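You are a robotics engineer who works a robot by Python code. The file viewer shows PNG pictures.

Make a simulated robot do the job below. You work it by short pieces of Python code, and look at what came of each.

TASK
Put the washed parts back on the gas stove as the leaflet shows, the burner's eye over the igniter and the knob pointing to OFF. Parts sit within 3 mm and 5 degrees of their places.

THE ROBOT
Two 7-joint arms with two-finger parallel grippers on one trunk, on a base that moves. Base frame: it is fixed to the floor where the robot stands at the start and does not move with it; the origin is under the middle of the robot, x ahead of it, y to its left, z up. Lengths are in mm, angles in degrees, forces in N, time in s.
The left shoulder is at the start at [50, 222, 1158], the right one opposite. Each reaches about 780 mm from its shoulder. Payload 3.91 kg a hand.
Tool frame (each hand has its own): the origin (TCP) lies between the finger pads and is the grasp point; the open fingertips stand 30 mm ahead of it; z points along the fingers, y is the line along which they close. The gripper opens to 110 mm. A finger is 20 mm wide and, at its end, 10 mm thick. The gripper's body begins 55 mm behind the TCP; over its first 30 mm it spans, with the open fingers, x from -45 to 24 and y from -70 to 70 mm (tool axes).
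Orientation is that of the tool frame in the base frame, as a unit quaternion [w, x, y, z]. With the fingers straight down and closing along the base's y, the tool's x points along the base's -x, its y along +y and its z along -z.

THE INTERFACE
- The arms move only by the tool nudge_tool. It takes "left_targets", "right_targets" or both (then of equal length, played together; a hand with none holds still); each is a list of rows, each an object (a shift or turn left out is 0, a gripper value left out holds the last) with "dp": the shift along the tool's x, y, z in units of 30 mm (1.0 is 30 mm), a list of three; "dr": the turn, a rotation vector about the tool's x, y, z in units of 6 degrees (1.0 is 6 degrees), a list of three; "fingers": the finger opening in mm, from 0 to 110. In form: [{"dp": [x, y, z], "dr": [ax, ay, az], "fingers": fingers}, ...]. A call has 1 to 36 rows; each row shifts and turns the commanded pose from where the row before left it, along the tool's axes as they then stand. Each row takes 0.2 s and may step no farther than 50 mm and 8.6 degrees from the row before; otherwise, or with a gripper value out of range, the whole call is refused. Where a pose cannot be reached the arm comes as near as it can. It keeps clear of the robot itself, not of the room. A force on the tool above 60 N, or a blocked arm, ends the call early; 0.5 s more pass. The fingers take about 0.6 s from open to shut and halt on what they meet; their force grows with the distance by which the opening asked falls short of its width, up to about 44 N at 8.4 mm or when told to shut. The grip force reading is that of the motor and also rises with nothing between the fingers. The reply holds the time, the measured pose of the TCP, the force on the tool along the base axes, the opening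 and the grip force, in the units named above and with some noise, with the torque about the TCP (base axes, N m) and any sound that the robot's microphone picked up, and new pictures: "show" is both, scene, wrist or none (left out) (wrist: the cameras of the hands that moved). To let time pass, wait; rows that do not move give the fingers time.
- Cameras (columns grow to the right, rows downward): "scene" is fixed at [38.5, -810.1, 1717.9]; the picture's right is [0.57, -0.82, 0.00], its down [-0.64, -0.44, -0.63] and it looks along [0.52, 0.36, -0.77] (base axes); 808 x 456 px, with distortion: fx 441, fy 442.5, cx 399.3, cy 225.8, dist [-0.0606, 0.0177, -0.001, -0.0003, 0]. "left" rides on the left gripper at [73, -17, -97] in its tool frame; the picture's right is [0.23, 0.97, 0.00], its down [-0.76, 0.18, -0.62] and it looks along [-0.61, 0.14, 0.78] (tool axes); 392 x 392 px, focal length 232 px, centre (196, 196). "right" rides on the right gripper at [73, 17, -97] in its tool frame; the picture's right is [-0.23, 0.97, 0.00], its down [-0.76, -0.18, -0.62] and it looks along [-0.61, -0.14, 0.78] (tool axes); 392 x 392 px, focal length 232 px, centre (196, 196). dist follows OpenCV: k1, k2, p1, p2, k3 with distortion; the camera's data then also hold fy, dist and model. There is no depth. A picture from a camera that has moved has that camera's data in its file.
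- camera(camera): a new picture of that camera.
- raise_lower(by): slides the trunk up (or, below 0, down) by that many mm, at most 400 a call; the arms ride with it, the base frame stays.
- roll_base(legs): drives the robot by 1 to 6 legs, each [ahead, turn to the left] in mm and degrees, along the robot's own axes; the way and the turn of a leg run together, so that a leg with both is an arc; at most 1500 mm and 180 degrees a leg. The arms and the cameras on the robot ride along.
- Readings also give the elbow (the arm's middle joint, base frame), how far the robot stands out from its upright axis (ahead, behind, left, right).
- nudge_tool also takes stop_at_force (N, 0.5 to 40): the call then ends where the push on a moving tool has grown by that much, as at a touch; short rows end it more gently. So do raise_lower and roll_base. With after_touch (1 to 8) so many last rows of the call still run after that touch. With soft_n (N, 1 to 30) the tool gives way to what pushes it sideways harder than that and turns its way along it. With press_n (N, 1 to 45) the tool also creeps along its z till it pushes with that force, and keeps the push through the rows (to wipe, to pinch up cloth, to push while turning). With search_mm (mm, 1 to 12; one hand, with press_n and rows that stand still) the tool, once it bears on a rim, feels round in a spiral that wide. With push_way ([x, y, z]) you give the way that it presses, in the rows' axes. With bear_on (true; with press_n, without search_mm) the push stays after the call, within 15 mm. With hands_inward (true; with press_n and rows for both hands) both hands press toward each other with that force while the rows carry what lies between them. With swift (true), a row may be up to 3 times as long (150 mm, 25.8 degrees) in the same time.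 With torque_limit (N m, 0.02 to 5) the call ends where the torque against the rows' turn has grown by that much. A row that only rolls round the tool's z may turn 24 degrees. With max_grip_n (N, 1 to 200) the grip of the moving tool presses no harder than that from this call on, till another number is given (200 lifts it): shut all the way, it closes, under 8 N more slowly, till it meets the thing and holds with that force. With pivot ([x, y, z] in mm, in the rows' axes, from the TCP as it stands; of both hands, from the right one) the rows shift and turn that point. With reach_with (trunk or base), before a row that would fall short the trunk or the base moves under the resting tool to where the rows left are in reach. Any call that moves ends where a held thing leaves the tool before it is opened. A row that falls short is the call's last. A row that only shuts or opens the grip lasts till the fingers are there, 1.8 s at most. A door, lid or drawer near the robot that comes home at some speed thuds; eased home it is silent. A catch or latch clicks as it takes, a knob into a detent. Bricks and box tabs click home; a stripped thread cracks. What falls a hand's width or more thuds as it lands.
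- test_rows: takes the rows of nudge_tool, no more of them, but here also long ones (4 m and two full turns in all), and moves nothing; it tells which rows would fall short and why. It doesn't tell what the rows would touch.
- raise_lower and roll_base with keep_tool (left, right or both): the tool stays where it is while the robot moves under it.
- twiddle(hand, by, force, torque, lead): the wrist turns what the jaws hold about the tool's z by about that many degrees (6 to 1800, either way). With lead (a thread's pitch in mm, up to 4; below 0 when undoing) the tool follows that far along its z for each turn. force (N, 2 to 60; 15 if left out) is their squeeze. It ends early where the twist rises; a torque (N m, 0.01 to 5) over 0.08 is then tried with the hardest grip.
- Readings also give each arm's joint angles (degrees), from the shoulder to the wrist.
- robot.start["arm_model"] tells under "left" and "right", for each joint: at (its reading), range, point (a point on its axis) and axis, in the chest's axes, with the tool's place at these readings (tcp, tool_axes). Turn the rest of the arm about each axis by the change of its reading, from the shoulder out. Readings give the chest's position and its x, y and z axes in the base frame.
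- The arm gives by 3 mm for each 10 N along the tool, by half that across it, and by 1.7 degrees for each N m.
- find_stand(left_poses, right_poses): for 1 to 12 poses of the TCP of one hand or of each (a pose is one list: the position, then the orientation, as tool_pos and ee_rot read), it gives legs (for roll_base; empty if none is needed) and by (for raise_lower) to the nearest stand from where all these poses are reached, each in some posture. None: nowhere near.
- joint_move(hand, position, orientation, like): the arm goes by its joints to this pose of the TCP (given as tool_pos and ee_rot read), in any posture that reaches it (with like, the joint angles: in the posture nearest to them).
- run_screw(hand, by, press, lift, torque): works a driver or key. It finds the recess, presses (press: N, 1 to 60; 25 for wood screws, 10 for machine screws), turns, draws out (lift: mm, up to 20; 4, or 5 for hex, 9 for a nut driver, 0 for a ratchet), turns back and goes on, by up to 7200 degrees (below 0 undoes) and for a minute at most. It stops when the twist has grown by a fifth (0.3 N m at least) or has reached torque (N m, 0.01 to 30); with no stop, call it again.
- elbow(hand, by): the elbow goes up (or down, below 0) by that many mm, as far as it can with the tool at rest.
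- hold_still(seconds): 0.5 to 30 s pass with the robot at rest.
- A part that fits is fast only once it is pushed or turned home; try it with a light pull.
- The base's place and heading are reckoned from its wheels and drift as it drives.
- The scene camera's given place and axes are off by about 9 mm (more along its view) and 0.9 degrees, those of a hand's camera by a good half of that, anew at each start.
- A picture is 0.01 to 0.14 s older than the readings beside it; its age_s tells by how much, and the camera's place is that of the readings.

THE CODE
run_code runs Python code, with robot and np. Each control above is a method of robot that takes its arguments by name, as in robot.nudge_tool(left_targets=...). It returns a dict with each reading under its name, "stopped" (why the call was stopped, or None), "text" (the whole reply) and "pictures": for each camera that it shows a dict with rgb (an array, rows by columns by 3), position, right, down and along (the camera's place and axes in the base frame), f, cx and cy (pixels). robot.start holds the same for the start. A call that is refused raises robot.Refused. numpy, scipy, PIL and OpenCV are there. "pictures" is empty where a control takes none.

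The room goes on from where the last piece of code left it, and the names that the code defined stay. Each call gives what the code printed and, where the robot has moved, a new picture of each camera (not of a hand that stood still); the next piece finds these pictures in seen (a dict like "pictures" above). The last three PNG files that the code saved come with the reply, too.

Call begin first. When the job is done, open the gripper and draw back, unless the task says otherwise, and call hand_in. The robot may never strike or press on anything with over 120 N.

Request:
begin()

```text
The code runs in /workdir/runs/start0.
time_s: 0.0
left_tool_pos: [396.8, -74.5, 1091.1]
left_ee_rot: [0.0, -0.001, 1.0, 0.0]
left_ft_force: [-0.9, -0.3, 0.2]
left_ft_torque: [0.0, -0.01, 0.0]
left_opening: 110.0
left_grip_force: 0.1
left_joint angles: [104.1, 0.4, -83.3, 80.7, -77.0, 98.7, -97.8]
left_elbow: [337.5, 201.0, 1233.5]
right_tool_pos: [159.8, -554.0, 1087.1]
right_ee_rot: [0.0, 0.0, 1.0, 0.0]
right_ft_force: [0.3, 0.3, 0.8]
right_ft_torque: [0.01, 0.05, -0.02]
right_opening: 110.0
right_grip_force: 0.0
right_joint angles: [94.5, 18.6, 68.1, 109.9, 78.6, 107.6, 48.9]
right_elbow: [325.1, -330.9, 1190.1]
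trunk travel left (down, up): [-400.0, 82.0]
robot x, y, heading: [2.4, 1.4, 0.0]
stands out: [442.0, 293.0, 293.0, 624.0]
chest position: [-0.4, 0.5, 1158.2]
chest axes: [[1.0, 0.0, 0.0], [0.0, 1.0, 0.0], [0.0, 0.0, 1.0]]
at 0 s; pictures: scene, right, left
```

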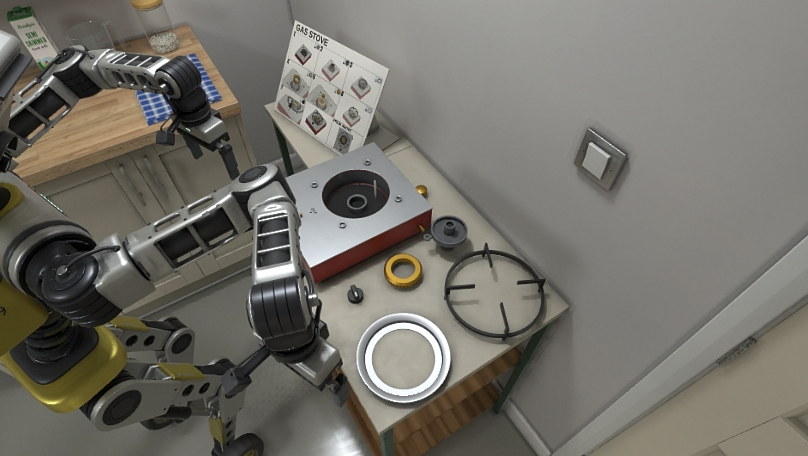

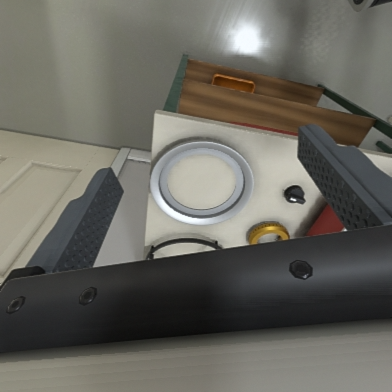

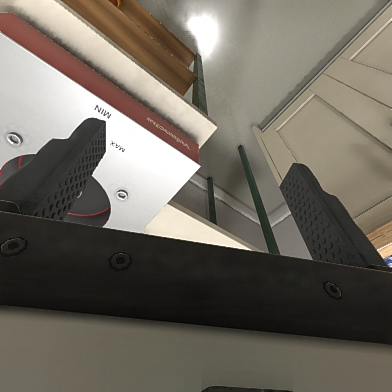

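```python
from PIL import Image
import cv2, os
print(robot.start.keys())
pics=robot.start['pictures']
for k,v in pics.items():
    print(k,{a:(b if a!='rgb' else b.shape) for a,b in v.items()})
print(robot.start['arm_model'])
def crop(im,box,s,name):
    I=Image.fromarray(im).crop(box)
    I=I.resize((int(I.width*s),int(I.height*s)),Image.LANCZOS); I.save(name)
sc=pics['scene']['rgb']
crop(sc,(260,10,400,165),7,'a.png')
crop(sc,(280,130,580,420),4,'b.png')
```

```text
dict_keys(['stopped', 'text', 'time_s', 'left_tool_pos', 'left_ee_rot', 'left_ft_force', 'left_ft_torque', 'left_opening', 'left_grip_force', 'left_joint angles', 'left_elbow', 'right_tool_pos', 'right_ee_rot', 'right_ft_force', 'right_ft_torque', 'right_opening', 'right_grip_force', 'right_joint angles', 'right_elbow', 'trunk travel left (down, up)', 'robot x, y, heading', 'stands out', 'chest position', 'chest axes', 'pictures', 'arm_model'])
scene {'position': array([  38.5, -810.1, 1717.9]), 'right': array([ 0.5667, -0.8239,  0.    ]), 'down': array([-0.6373, -0.4383, -0.6338]), 'along': array([ 0.5222,  0.3592, -0.7735]), 'f': 441.0, 'cx': 399.3, 'cy': 225.8, 'fy': 442.5, 'dist': array([-0.0606,  0.0177, -0.001 , -0.0003,  0.    ]), 'model': 'radial', 'age_s': 0.082, 'rgb': (456, 808, 3)}
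right {'position': array([  86.6, -536. , 1185.9]), 'right': array([ 0.2271,  0.9739, -0.0011]), 'down': array([ 0.7607, -0.1767,  0.6246]), 'along': array([ 0.6081, -0.1427, -0.7809]), 'f': 232.1, 'cx': 196.0, 'cy': 196.0, 'age_s': 0.044, 'rgb': (392, 392, 3)}
left {'position': array([ 323.5,  -90.2, 1188.5]), 'right': array([-2.273e-01,  9.738e-01, -2.000e-04]), 'down': array([0.7609, 0.1777, 0.6241]), 'along': array([ 0.6078,  0.1417, -0.7814]), 'f': 232.1, 'cx': 196.0, 'cy': 196.0, 'age_s': 0.052, 'rgb': (392, 392, 3)}
{'left': {'at': [104.13, 0.39, -83.34, 80.65, -76.99, 98.75, -97.84], 'range': [[-66.0, 170.0], [-23.0, 147.0], [-147.0, 147.0], [2.0, 144.0], [-164.0, 164.0], [-115.0, 115.0], [-172.0, 172.0]], 'point': [[50.0, 157.8, 0.0], [50.0, 222.2, 0.0], [136.6, 222.8, 21.8], [338.1, 204.4, 74.9], [369.9, 117.5, 93.4], [396.5, -74.2, 123.2], [396.5, -74.2, 68.2]], 'axis': [[0.0, -1.0, 0.0], [-0.2442, 0.0, 0.9697], [-0.9697, -0.0067, -0.2442], [0.2433, -0.1159, -0.963], [-0.136, 0.9789, -0.1522], [0.9905, 0.1376, -0.0002], [0.0002, 0.0002, 1.0]], 'slides': [False, False, False, False, False, False, False], 'tcp': [396.5, -74.2, -66.8], 'tool_axes': [[-1.0, -0.0011, 0.0002], [-0.0011, 1.0, -0.0002], [-0.0002, -0.0002, -1.0]]}, 'right': {'at': [94.51, 18.56, 68.09, 109.87, 78.59, 107.6, 48.94], 'range': [[-66.0, 170.0], [-23.0, 147.0], [-147.0, 147.0], [2.0, 144.0], [-164.0, 164.0], [-115.0, 115.0], [-172.0, 172.0]], 'point': [[50.0, -157.8, 0.0], [50.0, -222.2, 0.0], [134.4, -250.7, 6.7], [324.8, -334.5, 29.1], [282.7, -412.8, 60.8], [160.2, -553.6, 120.1], [160.2, -553.6, 65.1]], 'axis': [[0.0, -1.0, 0.0], [0.0786, 0.0, -0.9969], [0.9451, -0.3183, 0.0745], [-0.0455, -0.3537, -0.9342], [-0.6256, -0.719, 0.3027], [0.7544, -0.6564, 0.0001], [-0.0002, -0.0004, -1.0]],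 'slides': [False, False, False, False, False, False, False], 'tcp': [160.1, -553.7, -69.9], 'tool_axes': [[-1.0, -0.0005, 0.0002], [-0.0005, 1.0, -0.0004], [-0.0002, -0.0004, -1.0]]}}
at 0 s; pictures: a.png, b.png
```

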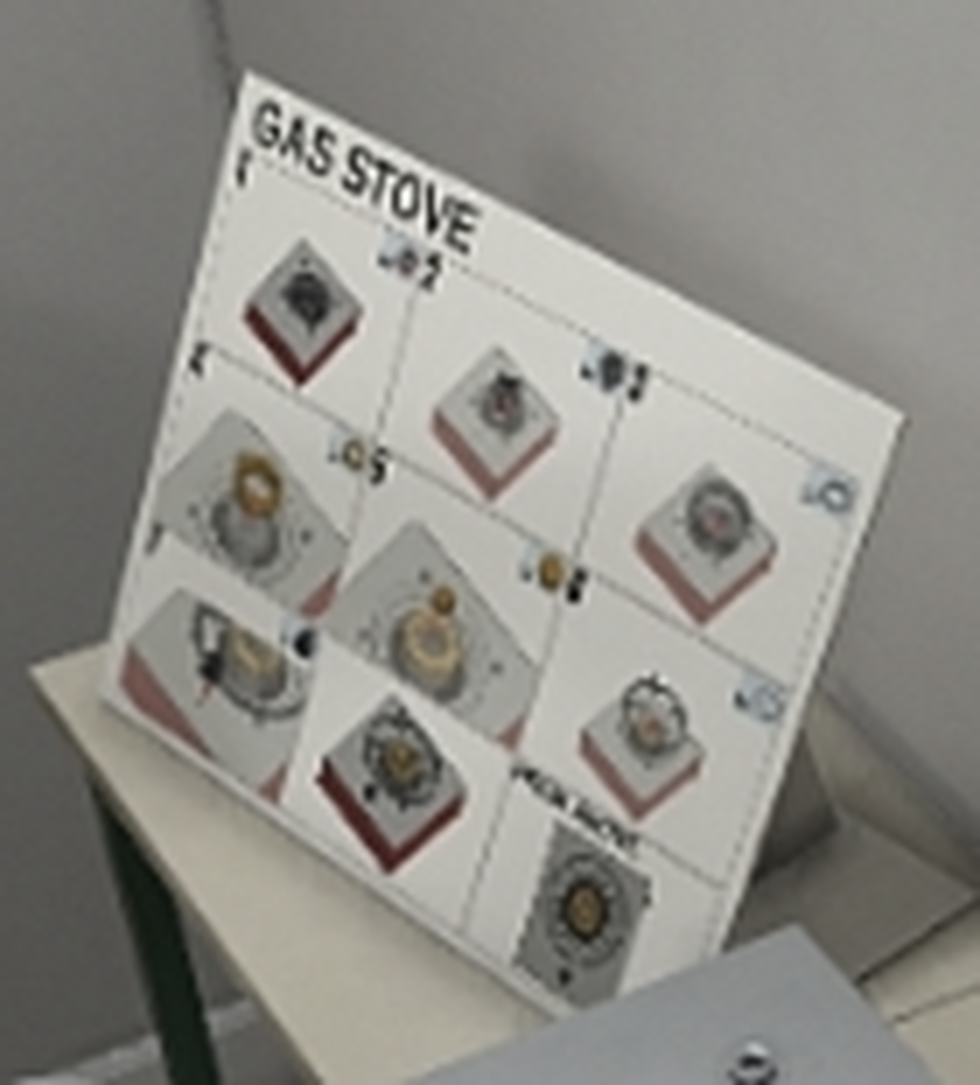

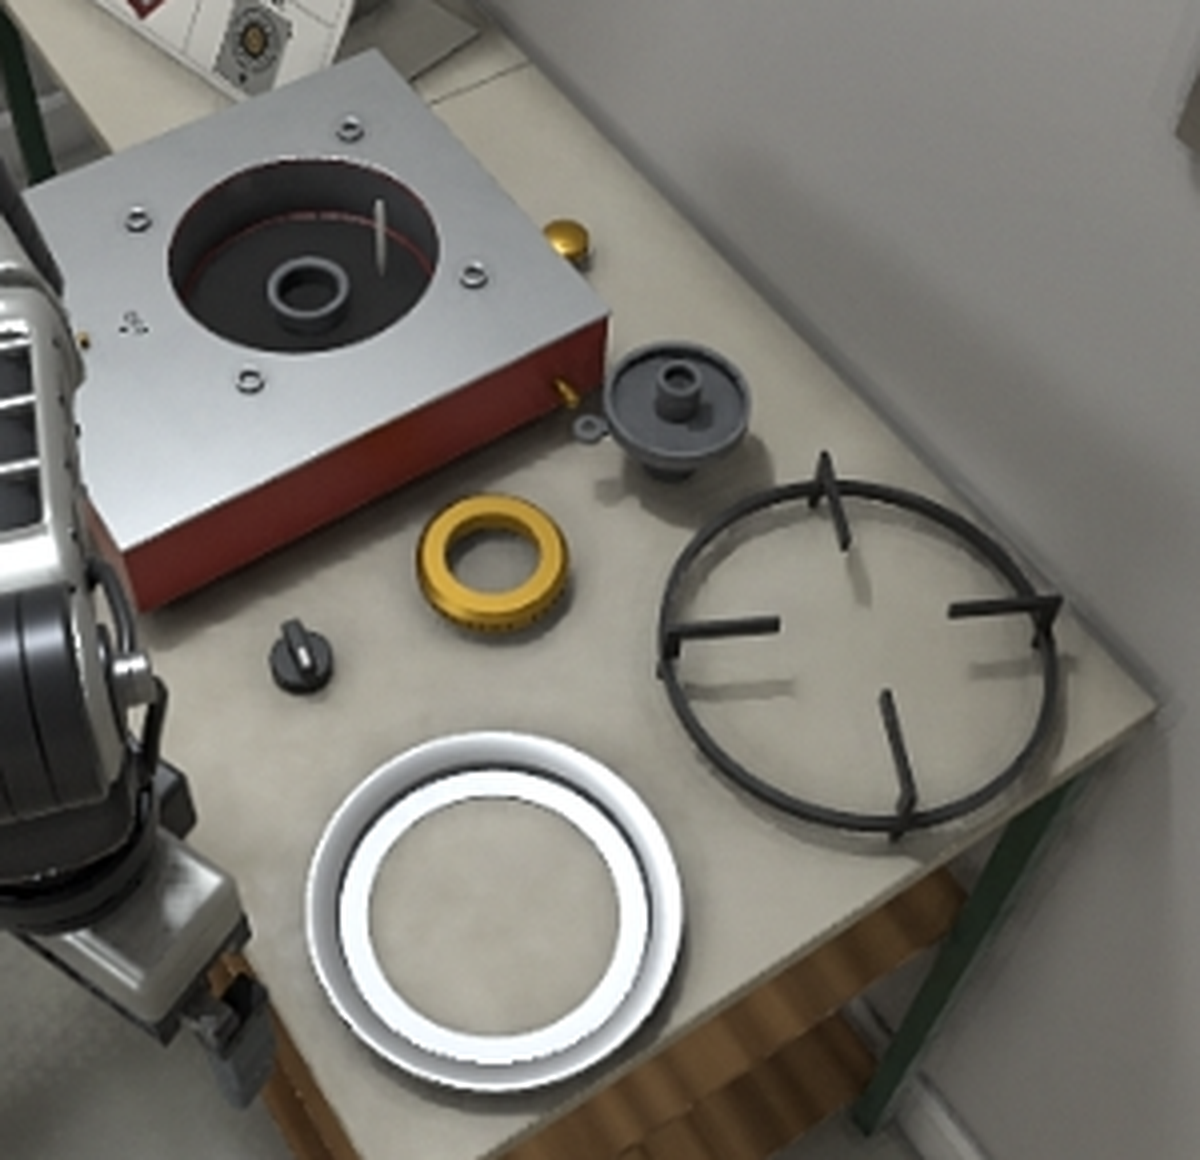

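```python
from scipy.spatial.transform import Rotation as Rot
import time
np.set_printoptions(precision=2,suppress=True)
def Kmat(p): return np.array([[p['f'],0,p['cx']],[0,p.get('fy',p['f']),p['cy']],[0,0,1.]])
def Rc(p): return np.stack([p['right'],p['down'],p['along']],1)
def ray(p,uv):
    d=p.get('dist',None)
    n=cv2.undistortPoints(np.array([[uv]],float),Kmat(p),None if d is None else np.array(d,float))[0,0]
    v=Rc(p)@np.array([n[0],n[1],1]); return v/np.linalg.norm(v)
def onz(p,uv,z):
    v=ray(p,uv); o=np.array(p['position']); return o+v*(z-o[2])/v[2]
def proj(p,P):
    P=np.atleast_2d(np.array(P,float)); c=(P-p['position'])@Rc(p)
    d=p.get('dist',None)
    uv,_=cv2.projectPoints(c.reshape(-1,1,3),np.zeros(3),np.zeros(3),Kmat(p),np.zeros(5) if d is None else np.array(d,float))
    return uv[:,0]
def tri(obs):
    A=np.zeros((3,3));b=np.zeros(3)
    for p,uv in obs:
        v=ray(p,uv);M=np.eye(3)-np.outer(v,v);A+=M;b+=M@p['position']
    X=np.linalg.solve(A,b)
    return X,[float(np.linalg.norm(proj(p,X)[0]-uv).round(1)) for p,uv in obs]
S0=pics['scene'];R0=pics['right'];L0=pics['left']
print(tri([(S0,(355,295)),(R0,(294,195))]))
print(tri([(S0,(403.5,269)),(R0,(268,233))]))
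print(tri([(S0,(403.5,358)),(R0,(202,180))]))
print(tri([(S0,(380,433)),(R0,(155,111))]))
print(tri([(S0,(314.5,185)),(L0,(121,195))]))
print(tri([(S0,(342.5,225)),(L0,(14,139))]))
```

```text
(array([ 422.46, -412.57,  805.85]), [2.9, 3.5])
(array([ 563.71, -459.96,  777.43]), [1.1, 1.1])
(array([ 372.98, -591.23,  762.95]), [0.9, 0.9])
(array([ 211.38, -642.46,  755.13]), [0.7, 0.7])
(array([ 589.  , -157.99,  882.53]), [0.3, 0.4])
(array([ 521.62, -307.77,  884.19]), [1.0, 1.8])
at 0 s; pictures: none, as the robot has not moved
```

```python
ST={}
def upd(r):
    for k,v in r.items():
        if k not in('pictures','text'): ST[k]=v
    return r
upd(robot.start)
def q2R(q): return Rot.from_quat([q[1],q[2],q[3],q[0]]).as_matrix()
def R2q(R):
    q=Rot.from_matrix(R).as_quat(); return [float(q[3]),float(q[0]),float(q[1]),float(q[2])]
def pose(h): return np.array(ST[h+'_tool_pos'],float),q2R(ST[h+'_ee_rot'])
def Rz(a): return Rot.from_euler('z',a,degrees=True).as_matrix()
def Ry(a): return Rot.from_euler('y',a,degrees=True).as_matrix()
def Rx(a): return Rot.from_euler('x',a,degrees=True).as_matrix()
RD=np.diag([-1.,1,-1])
def down(yaw=0,tilt=0): return Rz(yaw)@Ry(tilt)@RD   # tilt>0: fingers lean toward -x (before yaw)
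def mkrows(p0,R0,p1,R1,step=40,astep=7.5,fingers=None,nmin=1):
    rv=Rot.from_matrix(R0.T@R1).as_rotvec(); 
    n=int(max(nmin,np.ceil(np.linalg.norm(p1-p0)/step),np.ceil(np.degrees(np.linalg.norm(rv))/astep)))
    rows=[];R=R0.copy()
    for i in range(n):
        row={'dp':[float(x) for x in R.T@(p1-p0)/n/30],'dr':[float(x) for x in np.degrees(rv)/n/6]}
        if fingers is not None: row['fingers']=float(fingers)
        rows.append(row); R=R@Rot.from_rotvec(rv/n).as_matrix()
    return rows
def status(h,r=None):
    p,R=pose(h)
    yaw=np.degrees(np.arctan2(-R[0,1],R[1,1]))
    print(h,'p',p,'yaw %.1f'%yaw,'z',R[:,2].round(3).tolist(),'F',ST[h+'_ft_force'],'T',ST[h+'_ft_torque'],'open',ST[h+'_opening'],'grip',ST[h+'_grip_force'],'stopped',ST.get('stopped'))
def move(h,p1=None,R1=None,step=40,astep=7.5,fingers=None,quiet=False,tail=0,**kw):
    p0,R0=pose(h)
    p1=p0 if p1 is None else np.array(p1,float); R1=R0 if R1 is None else R1
    rows=mkrows(p0,R0,p1,R1,step,astep,fingers)+[{}]*0
    rows+= [{'dp':[0,0,0]} for _ in range(tail)]
    while rows:
        r=upd(robot.nudge_tool(**{h+'_targets':rows[:36]},**kw)); rows=rows[36:]
        if r['stopped']: break
    if not quiet: status(h)
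    return r
def test(h,p1,R1):
    p0,R0=pose(h)
    r=robot.test_rows(**{h+'_targets':mkrows(p0,R0,np.array(p1,float),R1,45,8)})
    print(r['text'])
def cam(c): return robot.camera(camera=c)['pictures'][c]
def save(p,name,s=2.5,box=None):
    im=p['rgb']
    crop(im,box or (0,0,im.shape[1],im.shape[0]),s,name)
for uv in [(275,110),(340,157),(264,104),(569,309),(380,433),(412,146)]:
    print(uv,onz(S0,uv,755))
for uv in [(374,142),(432,208),(311,268),(286,177),(356,194)]:
    print(uv,onz(S0,uv,883))
for uv in [(295,20),(389,69)]:
    for z in (950,1000,1050): print(uv,onz(S0,uv,z))
```

```text
(275, 110) [878.88 315.44 755.  ]
(340, 157) [816.38 -41.67 755.  ]
(264, 104) [882.4  375.89 755.  ]
(569, 309) [ 707.76 -858.54  755.  ]
(380, 433) [ 212.66 -642.09  755.  ]
(412, 146) [ 993.54 -204.36  755.  ]
(374, 142) [ 818.79 -184.24  883.  ]
(432, 208) [ 696.91 -457.7   883.  ]
(311, 268) [ 386.21 -326.96  883.  ]
(286, 177) [568.54 -73.81 883.  ]
(356, 194) [ 626.13 -269.13  883.  ]
(295, 20) [1149.84  425.43  950.  ]
(295, 20) [1077.48  344.98 1000.  ]
(295, 20) [1005.11  264.53 1050.  ]
(389, 69) [1071.07  -59.91  950.  ]
(389, 69) [1003.84 -108.76 1000.  ]
(389, 69) [ 936.6 -157.6 1050. ]
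at 0 s; pictures: none, as the robot has not moved
```

```python
test('left',[680,150,1060],down(-8,-38))
r=move('left',[680,150,1060],down(-8,-38))
L1=cam('left'); 
Image.fromarray(L1['rgb']).rotate(180).resize((1176,1176),Image.LANCZOS).save('a.png')
```

```text
every row is in reach
left p [ 682.2  150.  1060.4] yaw -8.2 z [0.61, -0.088, -0.788] F [0.1, -1.4, -0.1] T [-0.02, 0.0, 0.0] open 110.0 grip 0.0 stopped None
at 3 s; pictures: scene, left, a.png
```

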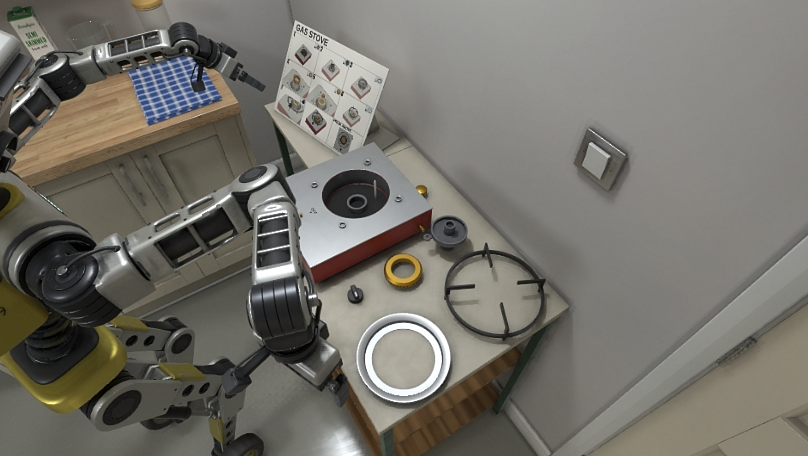

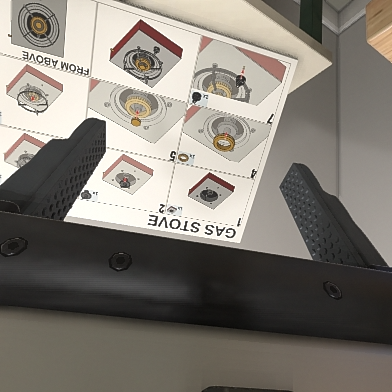

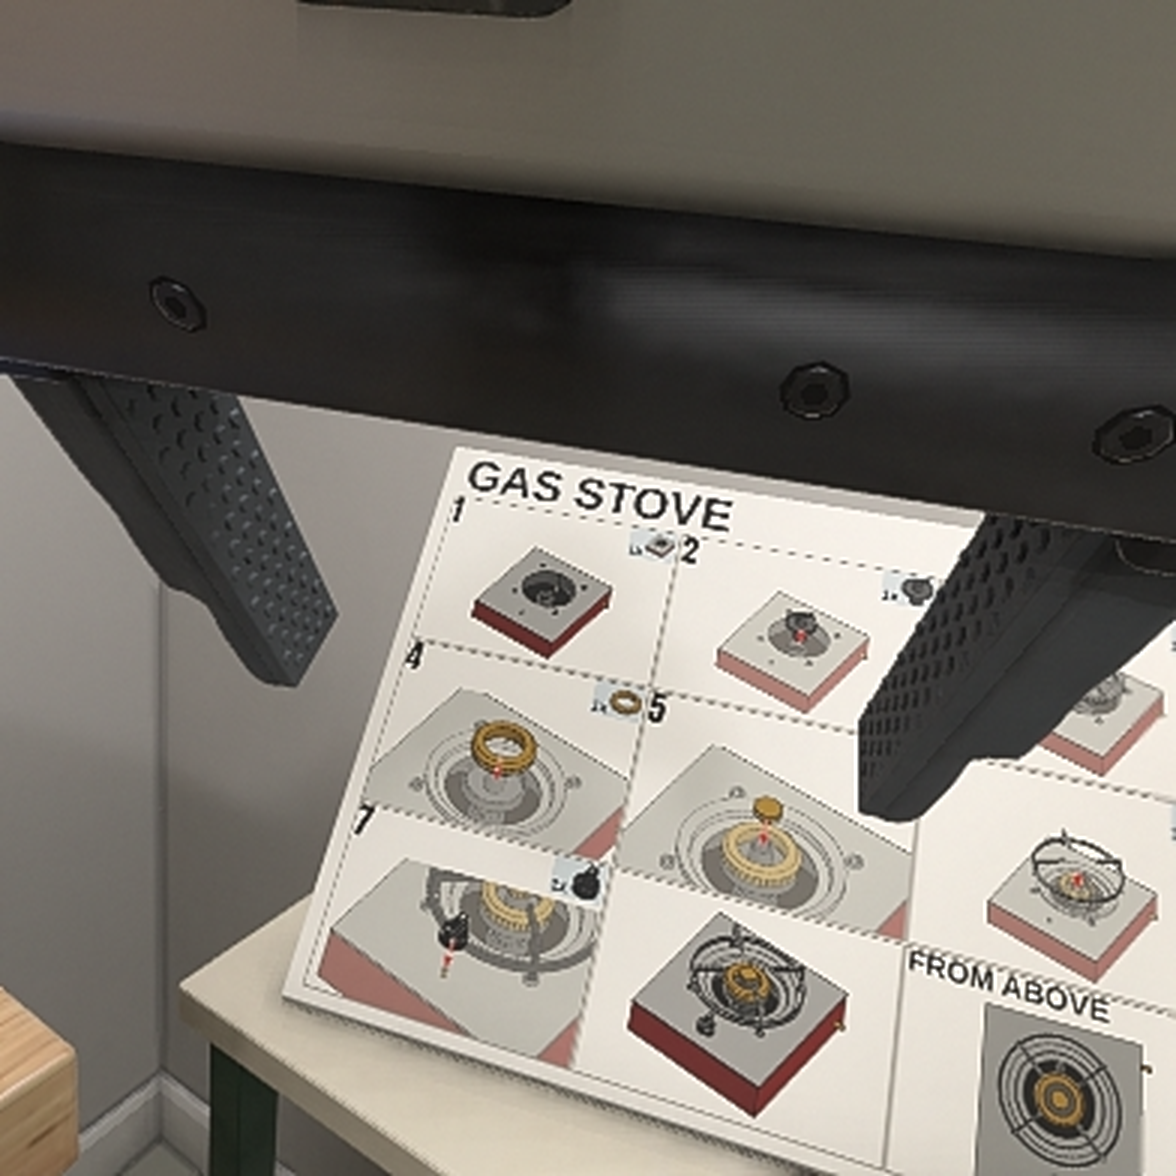

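```python
TL,e=tri([(S0,(295,20)),(L1,(240,242.5))]);print(TL,e)
BL,e=tri([(S0,(274.5,110.5)),(L1,(297,59.5))]);print(BL,e)
for nm,a,b in [('p1',(303.5,53),(209,195)),('p2',(332,67.5),(125,181)),('p8',(317,119),(142,63)),('above',(343.7,139.5),(38,25)),('cap',(323.3,95.5),(136,122)),('ring',(296.7,79.5),(224,142.5))]:
    print(nm,tri([(S0,a),(L1,b)]))
```

```text
[ 986.29  242.98 1062.23] [0.4, 0.5]
[843.47 270.93 793.05] [0.2, 0.5]
p1 (array([933.44, 172.67, 996.13]), [0.1, 0.1])
p2 (array([914.52,  38.41, 998.82]), [0.3, 0.5])
p8 (array([831.03,  52.46, 853.97]), [0.6, 1.7])
above (array([804.98, -75.91, 846.58]), [1.3, 3.8])
cap (array([871.23,  49.08, 920.02]), [0.5, 1.0])
ring (array([893.57, 182.79, 918.91]), [0.0, 0.0])
at 3 s; pictures: none, as the robot has not moved
```

```python
CAMT={}
for h,p in (('left',L0),('right',R0)):
    pp=np.array(robot.start[h+'_tool_pos']);RR=q2R(robot.start[h+'_ee_rot'])
    CAMT[h]=(RR.T@(p['position']-pp),RR.T@Rc(p)); print(CAMT[h])
def lookpose(h,X,R,dist,uv=(196,110)):
    t,C=CAMT[h]; v=C@np.array([(uv[0]-196)/232.1,(uv[1]-196)/232.1,1]); v/=np.linalg.norm(v)
    return np.array(X,float)-R@(t+v*dist)
nrm=np.array([-0.86,0.17,0.47]);nrm/=np.linalg.norm(nrm)
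Rl=down(-14,-35)
LP=[]
for X in ([905,-20,975],[830,-40,875],[850,130,875]):
    p=lookpose('left',X,Rl,225)
    tips=[p+Rl@np.array([0,s*60,30]) for s in(-1,1)]
    print(p,[float((t-TL)@nrm) for t in tips],tips)
    test('left',p,Rl)
```

```text
(array([ 73.33, -15.55, -97.4 ]), array([[ 0.23, -0.76, -0.61],
       [ 0.97,  0.18,  0.14],
       [ 0.  , -0.62,  0.78]]))
(array([ 73.2,  18. , -98.8]), array([[-0.23, -0.76, -0.61],
       [ 0.97, -0.18, -0.14],
       [ 0.  , -0.62,  0.78]]))
[ 843.85   -5.08 1072.83] [61.611478797525116, 56.41153888330905] [array([ 846.03,  -67.46, 1048.25]), array([ 875.06,   48.98, 1048.25])]
left hand would fall short: row 2, 3, 4, 5 (row 2: joint 7 at its end (1 is at the shoulder); short by 12.0 mm and 0.0 degrees; no clear posture reaches the last pose from here; it does with the base 200.0 mm ahead and 0.0 to the left; with reach_with the robot looks for a place from which the rows are in reach)
[768.85 -25.08 972.83] [75.78680819808258, 70.58686828386651] [array([771.03, -87.46, 948.25]), array([800.06,  28.98, 948.25])]
left hand would fall short: row 3, 4, 5 (row 3: joint 7 at its end (1 is at the shoulder); short by 9.0 mm and 0.0 degrees; no clear posture reaches the last pose from here; it does with the base 200.0 mm ahead and 0.0 to the left; with reach_with the robot looks for a place from which the rows are in reach)
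[788.85 144.92 972.83] [87.54931557301333, 82.34937565879727] [array([791.03,  82.54, 948.25]), array([820.06, 198.98, 948.25])]
left hand would fall short: row 3, 4 (row 3: joint 7 at its end (1 is at the shoulder); short by 27.0 mm and 1.0 degrees; no clear posture reaches the last pose from here; it does with the base 100.0 mm ahead and 0.0 to the left; with reach_with the robot looks for a place from which the rows are in reach)
at 3 s; pictures: scene
```

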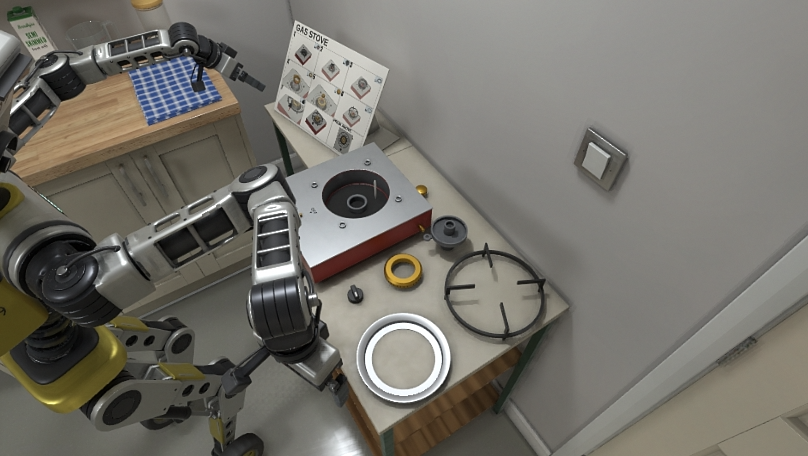

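```python
def shoulder(h):
    c=np.array(ST['chest position']);A=np.array(ST['chest axes']).T
    return c+A@np.array([50,222.2 if h=='left' else -222.2,0])
def wd(h,p,R): return float(np.linalg.norm(np.array(p)-190*R[:,2]-shoulder(h)))
for X in ([905,-20,975],[830,-30,875],[850,130,875]):
  for tl in (-45,-55,-65):
    Rl=down(-20,tl)
    for d in (225,260):
        p=lookpose('left',X,Rl,d)
        tips=[p+Rl@np.array([0,s*60,30]) for s in(-1,1)]
        print(X,tl,d,p,round(wd('left',p,Rl)),[round(float((t-TL)@nrm)) for t in tips])
```

```text
[905, -20, 975] -45 225 [ 830.68    6.72 1060.41] 678 [73, 57]
[905, -20, 975] -45 260 [ 800.64   15.02 1076.35] 647 [108, 92]
[905, -20, 975] -55 225 [ 817.87   11.38 1045.4 ] 642 [77, 60]
[905, -20, 975] -55 260 [ 785.68   20.47 1055.7 ] 608 [111, 95]
[905, -20, 975] -65 225 [ 807.7    15.08 1028.25] 617 [78, 62]
[905, -20, 975] -65 260 [ 774.31   24.61 1032.6 ] 582 [110, 94]
[830, -30, 875] -45 225 [755.68  -3.28 960.41] 610 [89, 73]
[830, -30, 875] -45 260 [725.64   5.02 976.35] 578 [124, 108]
[830, -30, 875] -55 225 [742.87   1.38 945.4 ] 582 [93, 76]
[830, -30, 875] -55 260 [710.68  10.47 955.7 ] 547 [127, 111]
[830, -30, 875] -65 225 [732.7    5.08 928.25] 565 [94, 78]
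[830, -30, 875] -65 260 [699.31  14.61 932.6 ] 530 [126, 110]
[850, 130, 875] -45 225 [775.68 156.72 960.41] 604 [99, 83]
[850, 130, 875] -45 260 [745.64 165.02 976.35] 572 [134, 118]
[850, 130, 875] -55 225 [762.87 161.38 945.4 ] 577 [103, 86]
[850, 130, 875] -55 260 [730.68 170.47 955.7 ] 543 [137, 121]
[850, 130, 875] -65 225 [752.7  165.08 928.25] 562 [104, 88]
[850, 130, 875] -65 260 [719.31 174.61 932.6 ] 528 [136, 120]
at 3 s; pictures: none, as the robot has not moved
```

```python
LP=[]
for i,(p,Rl) in enumerate([([760,10,1035],down(-20,-62)),([728,5,960],down(-22,-55)),([755,150,950],down(-12,-55))]):
    move('left',p,Rl)
    c=cam('left');LP.append(c)
    Image.fromarray(c['rgb'][:270]).rotate(180).resize((1372,945),Image.LANCZOS).save('abc'[i]+'.png')
```

```text
left p [ 760.7    9.8 1032. ] yaw -19.7 z [0.83, -0.296, -0.472] F [0.7, 0.9, -0.6] T [-0.02, 0.04, -0.02] open 110.0 grip 0.0 stopped None
left p [727.4   3.2 961.5] yaw -22.3 z [0.759, -0.312, -0.572] F [-0.1, -0.4, 0.0] T [0.01, -0.05, 0.02] open 110.0 grip 0.1 stopped None
left p [752.5 149.2 950.7] yaw -12.0 z [0.803, -0.174, -0.57] F [0.9, 0.3, -0.4] T [0.03, -0.01, -0.02] open 110.0 grip 0.0 stopped None
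at 6 s; pictures: scene, left, a.png, b.png, c.png
```

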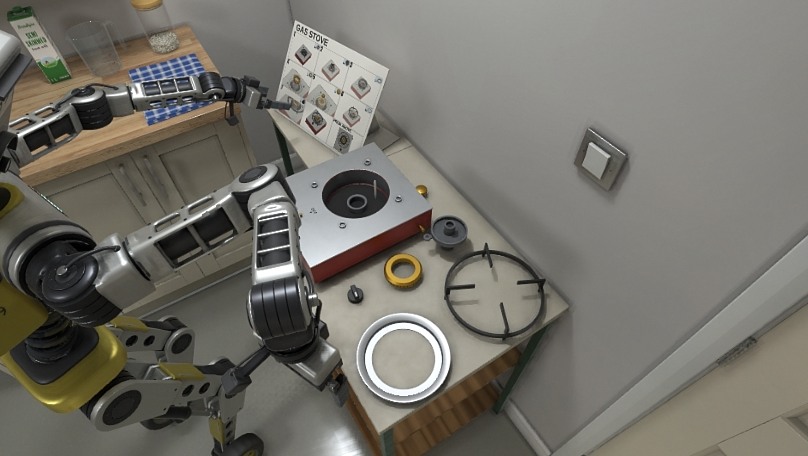

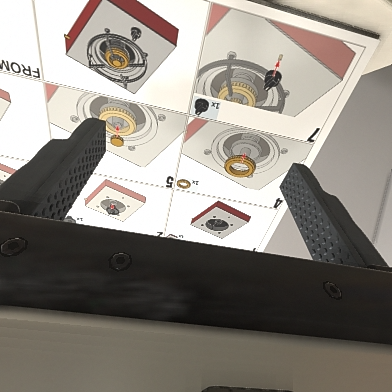

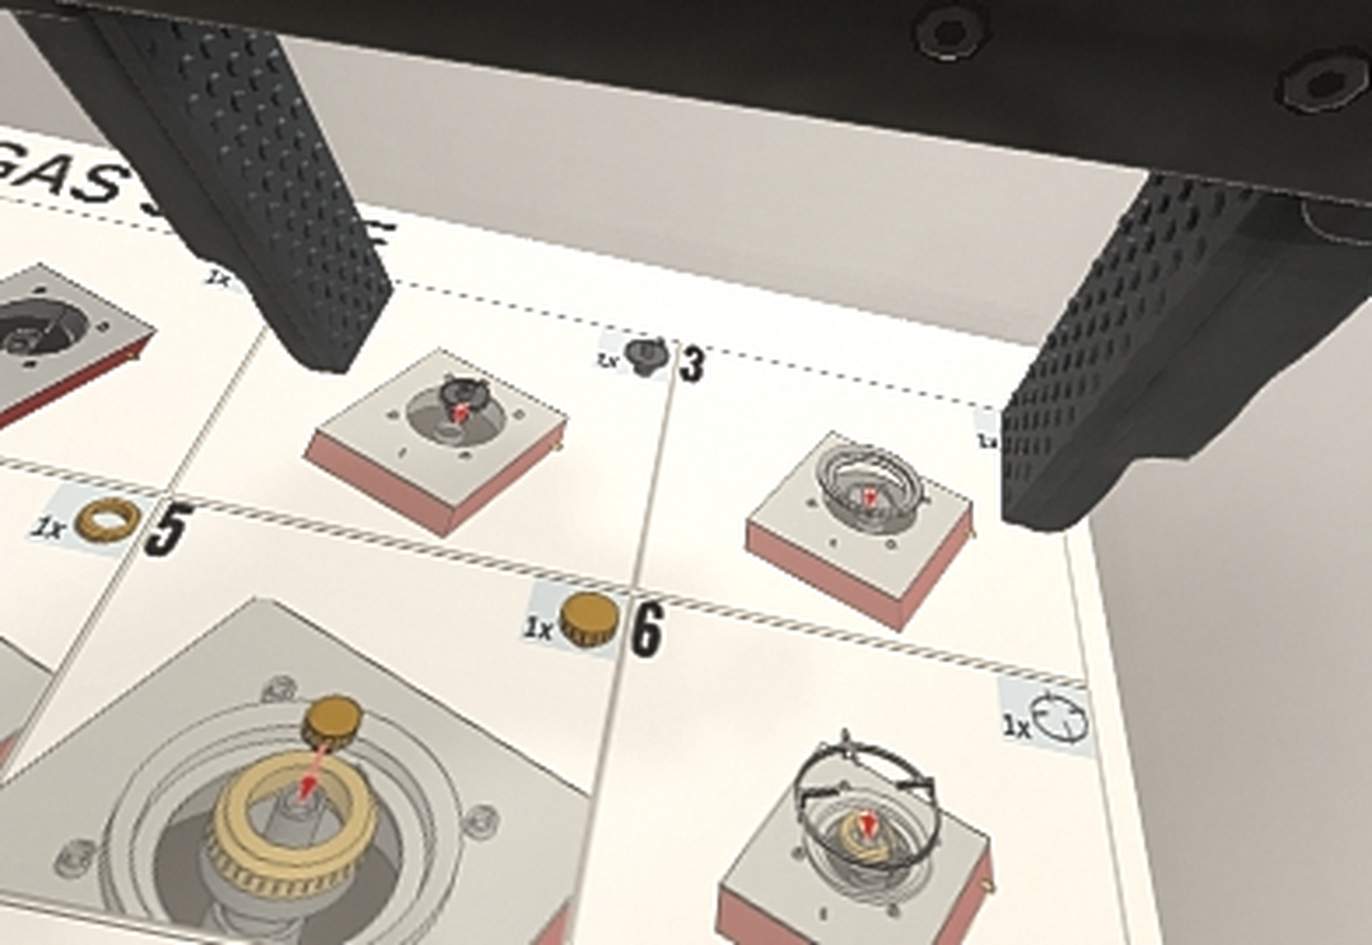

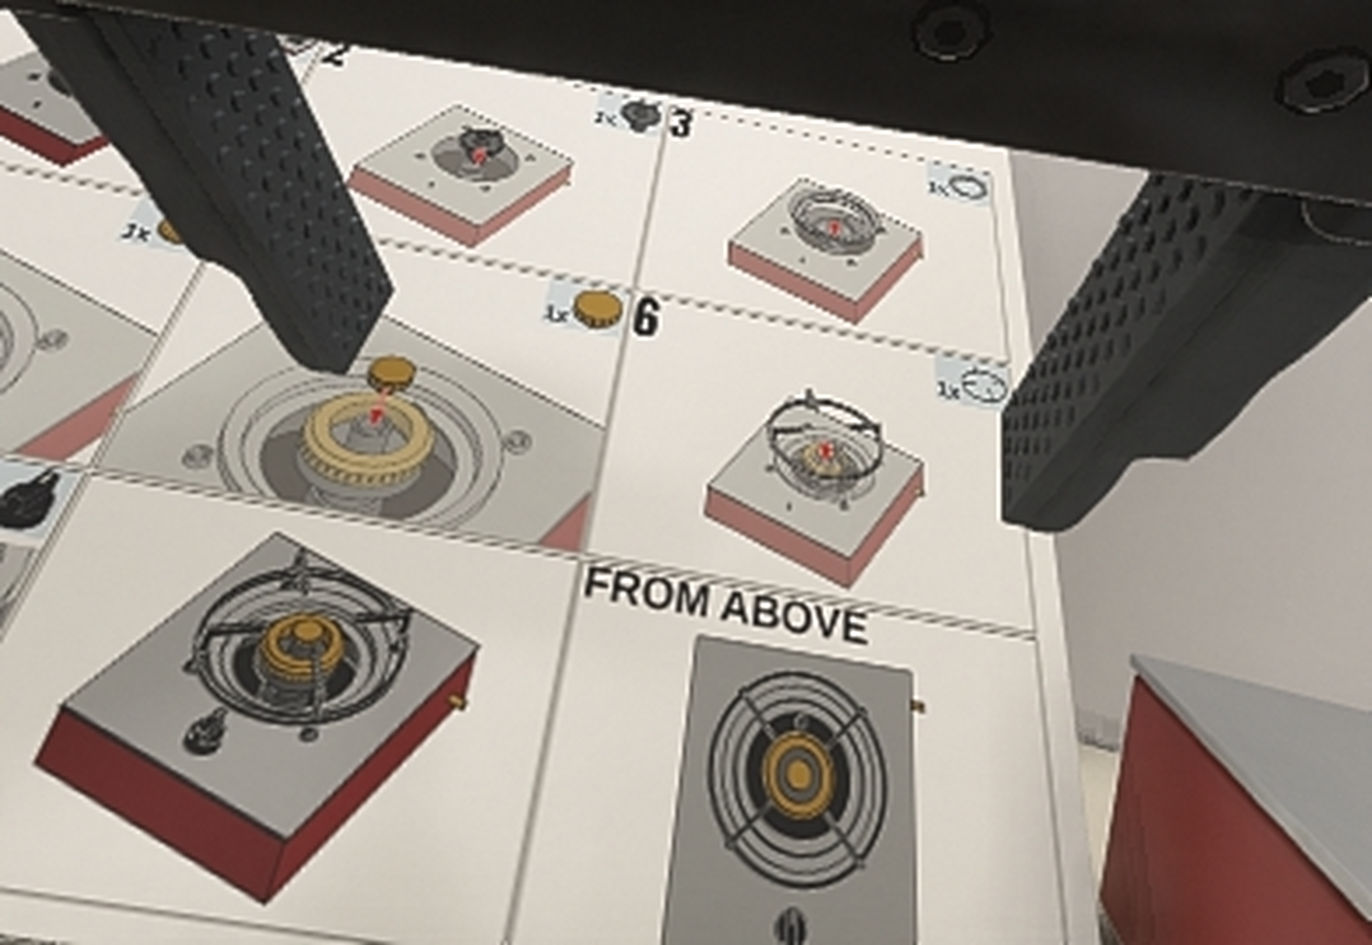

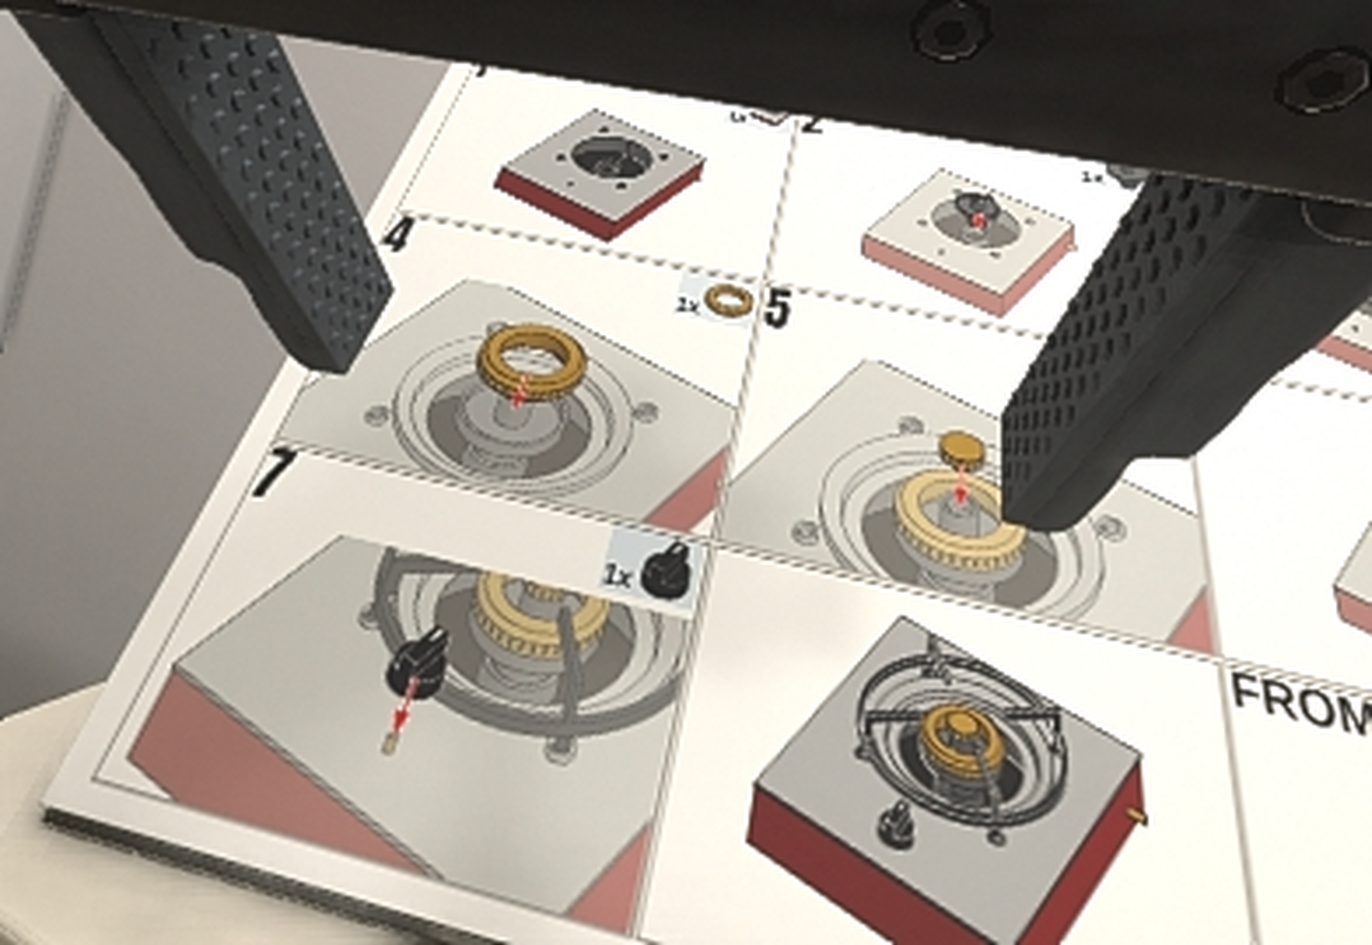

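```python
move('left',[600,170,1080],down(-10,-35))
move('left',[430,200,1100],down(-20,0))
TH=-23.
U=np.array([np.cos(np.radians(TH)),np.sin(np.radians(TH)),0]);V=np.array([-U[1],U[0],0]);Z=np.array([0,0,1.])
def uvz(P): P=np.array(P);return np.array([P@U,P@V,P[2]])
def xyz(u,v,z): return u*U+v*V+z*Z
Rr=down(-23,0)
for X,d in (([373,-591,770],330),([422,-413,790],300),([564,-460,790],300),([600,-260,880],280)):
    p=lookpose('right',X,Rr,d); print(p,wd('right',p,Rr)); test('right',p,Rr)
```

```text
left p [ 603.7  172.5 1081. ] yaw -9.8 z [0.563, -0.091, -0.822] F [0.7, 0.1, -0.4] T [-0.03, -0.01, 0.0] open 110.0 grip 0.1 stopped None
left p [ 427.4  201.  1100.6] yaw -20.3 z [0.0, 0.0, -1.0] F [0.9, 0.0, -0.8] T [-0.01, 0.01, 0.01] open 110.0 grip 0.1 stopped None
[ 349.76 -574.73  984.47] 463.5442482823725
every row is in reach
[ 406.36 -402.31  975.99] 399.8213402093492
every row is in reach
[ 548.36 -449.31  975.99] 548.1681638168518
every row is in reach
[ 589.42 -253.04 1047.  ] 546.417267831647
right hand would fall short: row 12 (row 12: joint 2, 7 at its end (1 is at the shoulder); short by 5.0 mm and 0.0 degrees; another posture of the arm reaches the last pose; with reach_with the robot looks for a place from which the rows are in reach)
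at 9 s; pictures: scene, left
```

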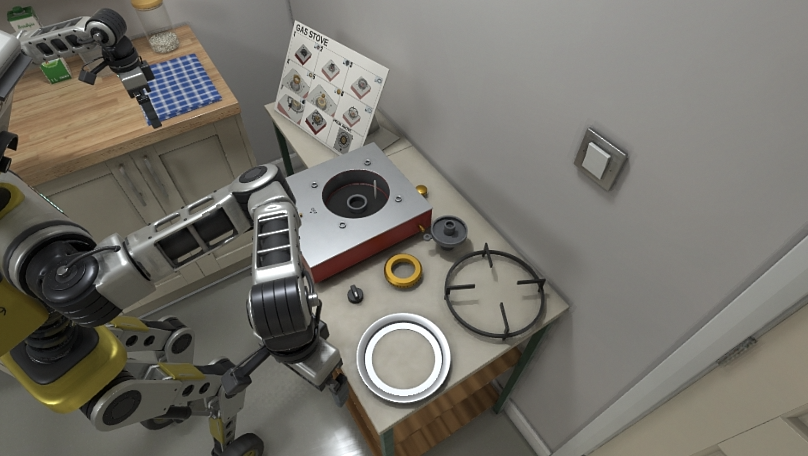

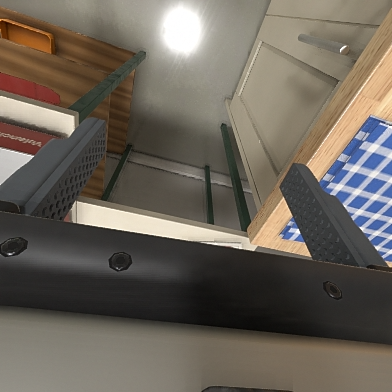

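```python
RP={}
for nm,p,Rr in (('tray',[360,-580,990],down(-23,0)),('knob',[420,-420,960],down(-23,0)),('ring',[570,-470,960],down(-23,-8))):
    move('right',p,Rr); robot.hold_still(seconds=0.5)
    RP[nm]=cam('right'); save(RP[nm],nm+'.png',3,(0,0,392,280))
```

```text
right p [ 358.9 -578.3  992.8] yaw -23.1 z [-0.005, 0.007, -1.0] F [-0.4, 0.6, -0.2] T [-0.01, 0.03, -0.01] open 110.0 grip 0.1 stopped None
right p [ 420.9 -420.4  958.6] yaw -23.1 z [0.004, -0.009, -1.0] F [-0.6, 0.8, 0.0] T [-0.01, -0.02, -0.02] open 110.0 grip 0.0 stopped None
right p [ 569.  -471.9  959.1] yaw -23.0 z [0.128, -0.052, -0.99] F [0.3, -0.3, -0.5] T [0.03, 0.01, 0.02] open 110.0 grip 0.1 stopped None
at 16 s; pictures: scene, right, tray.png, knob.png, ring.png
```

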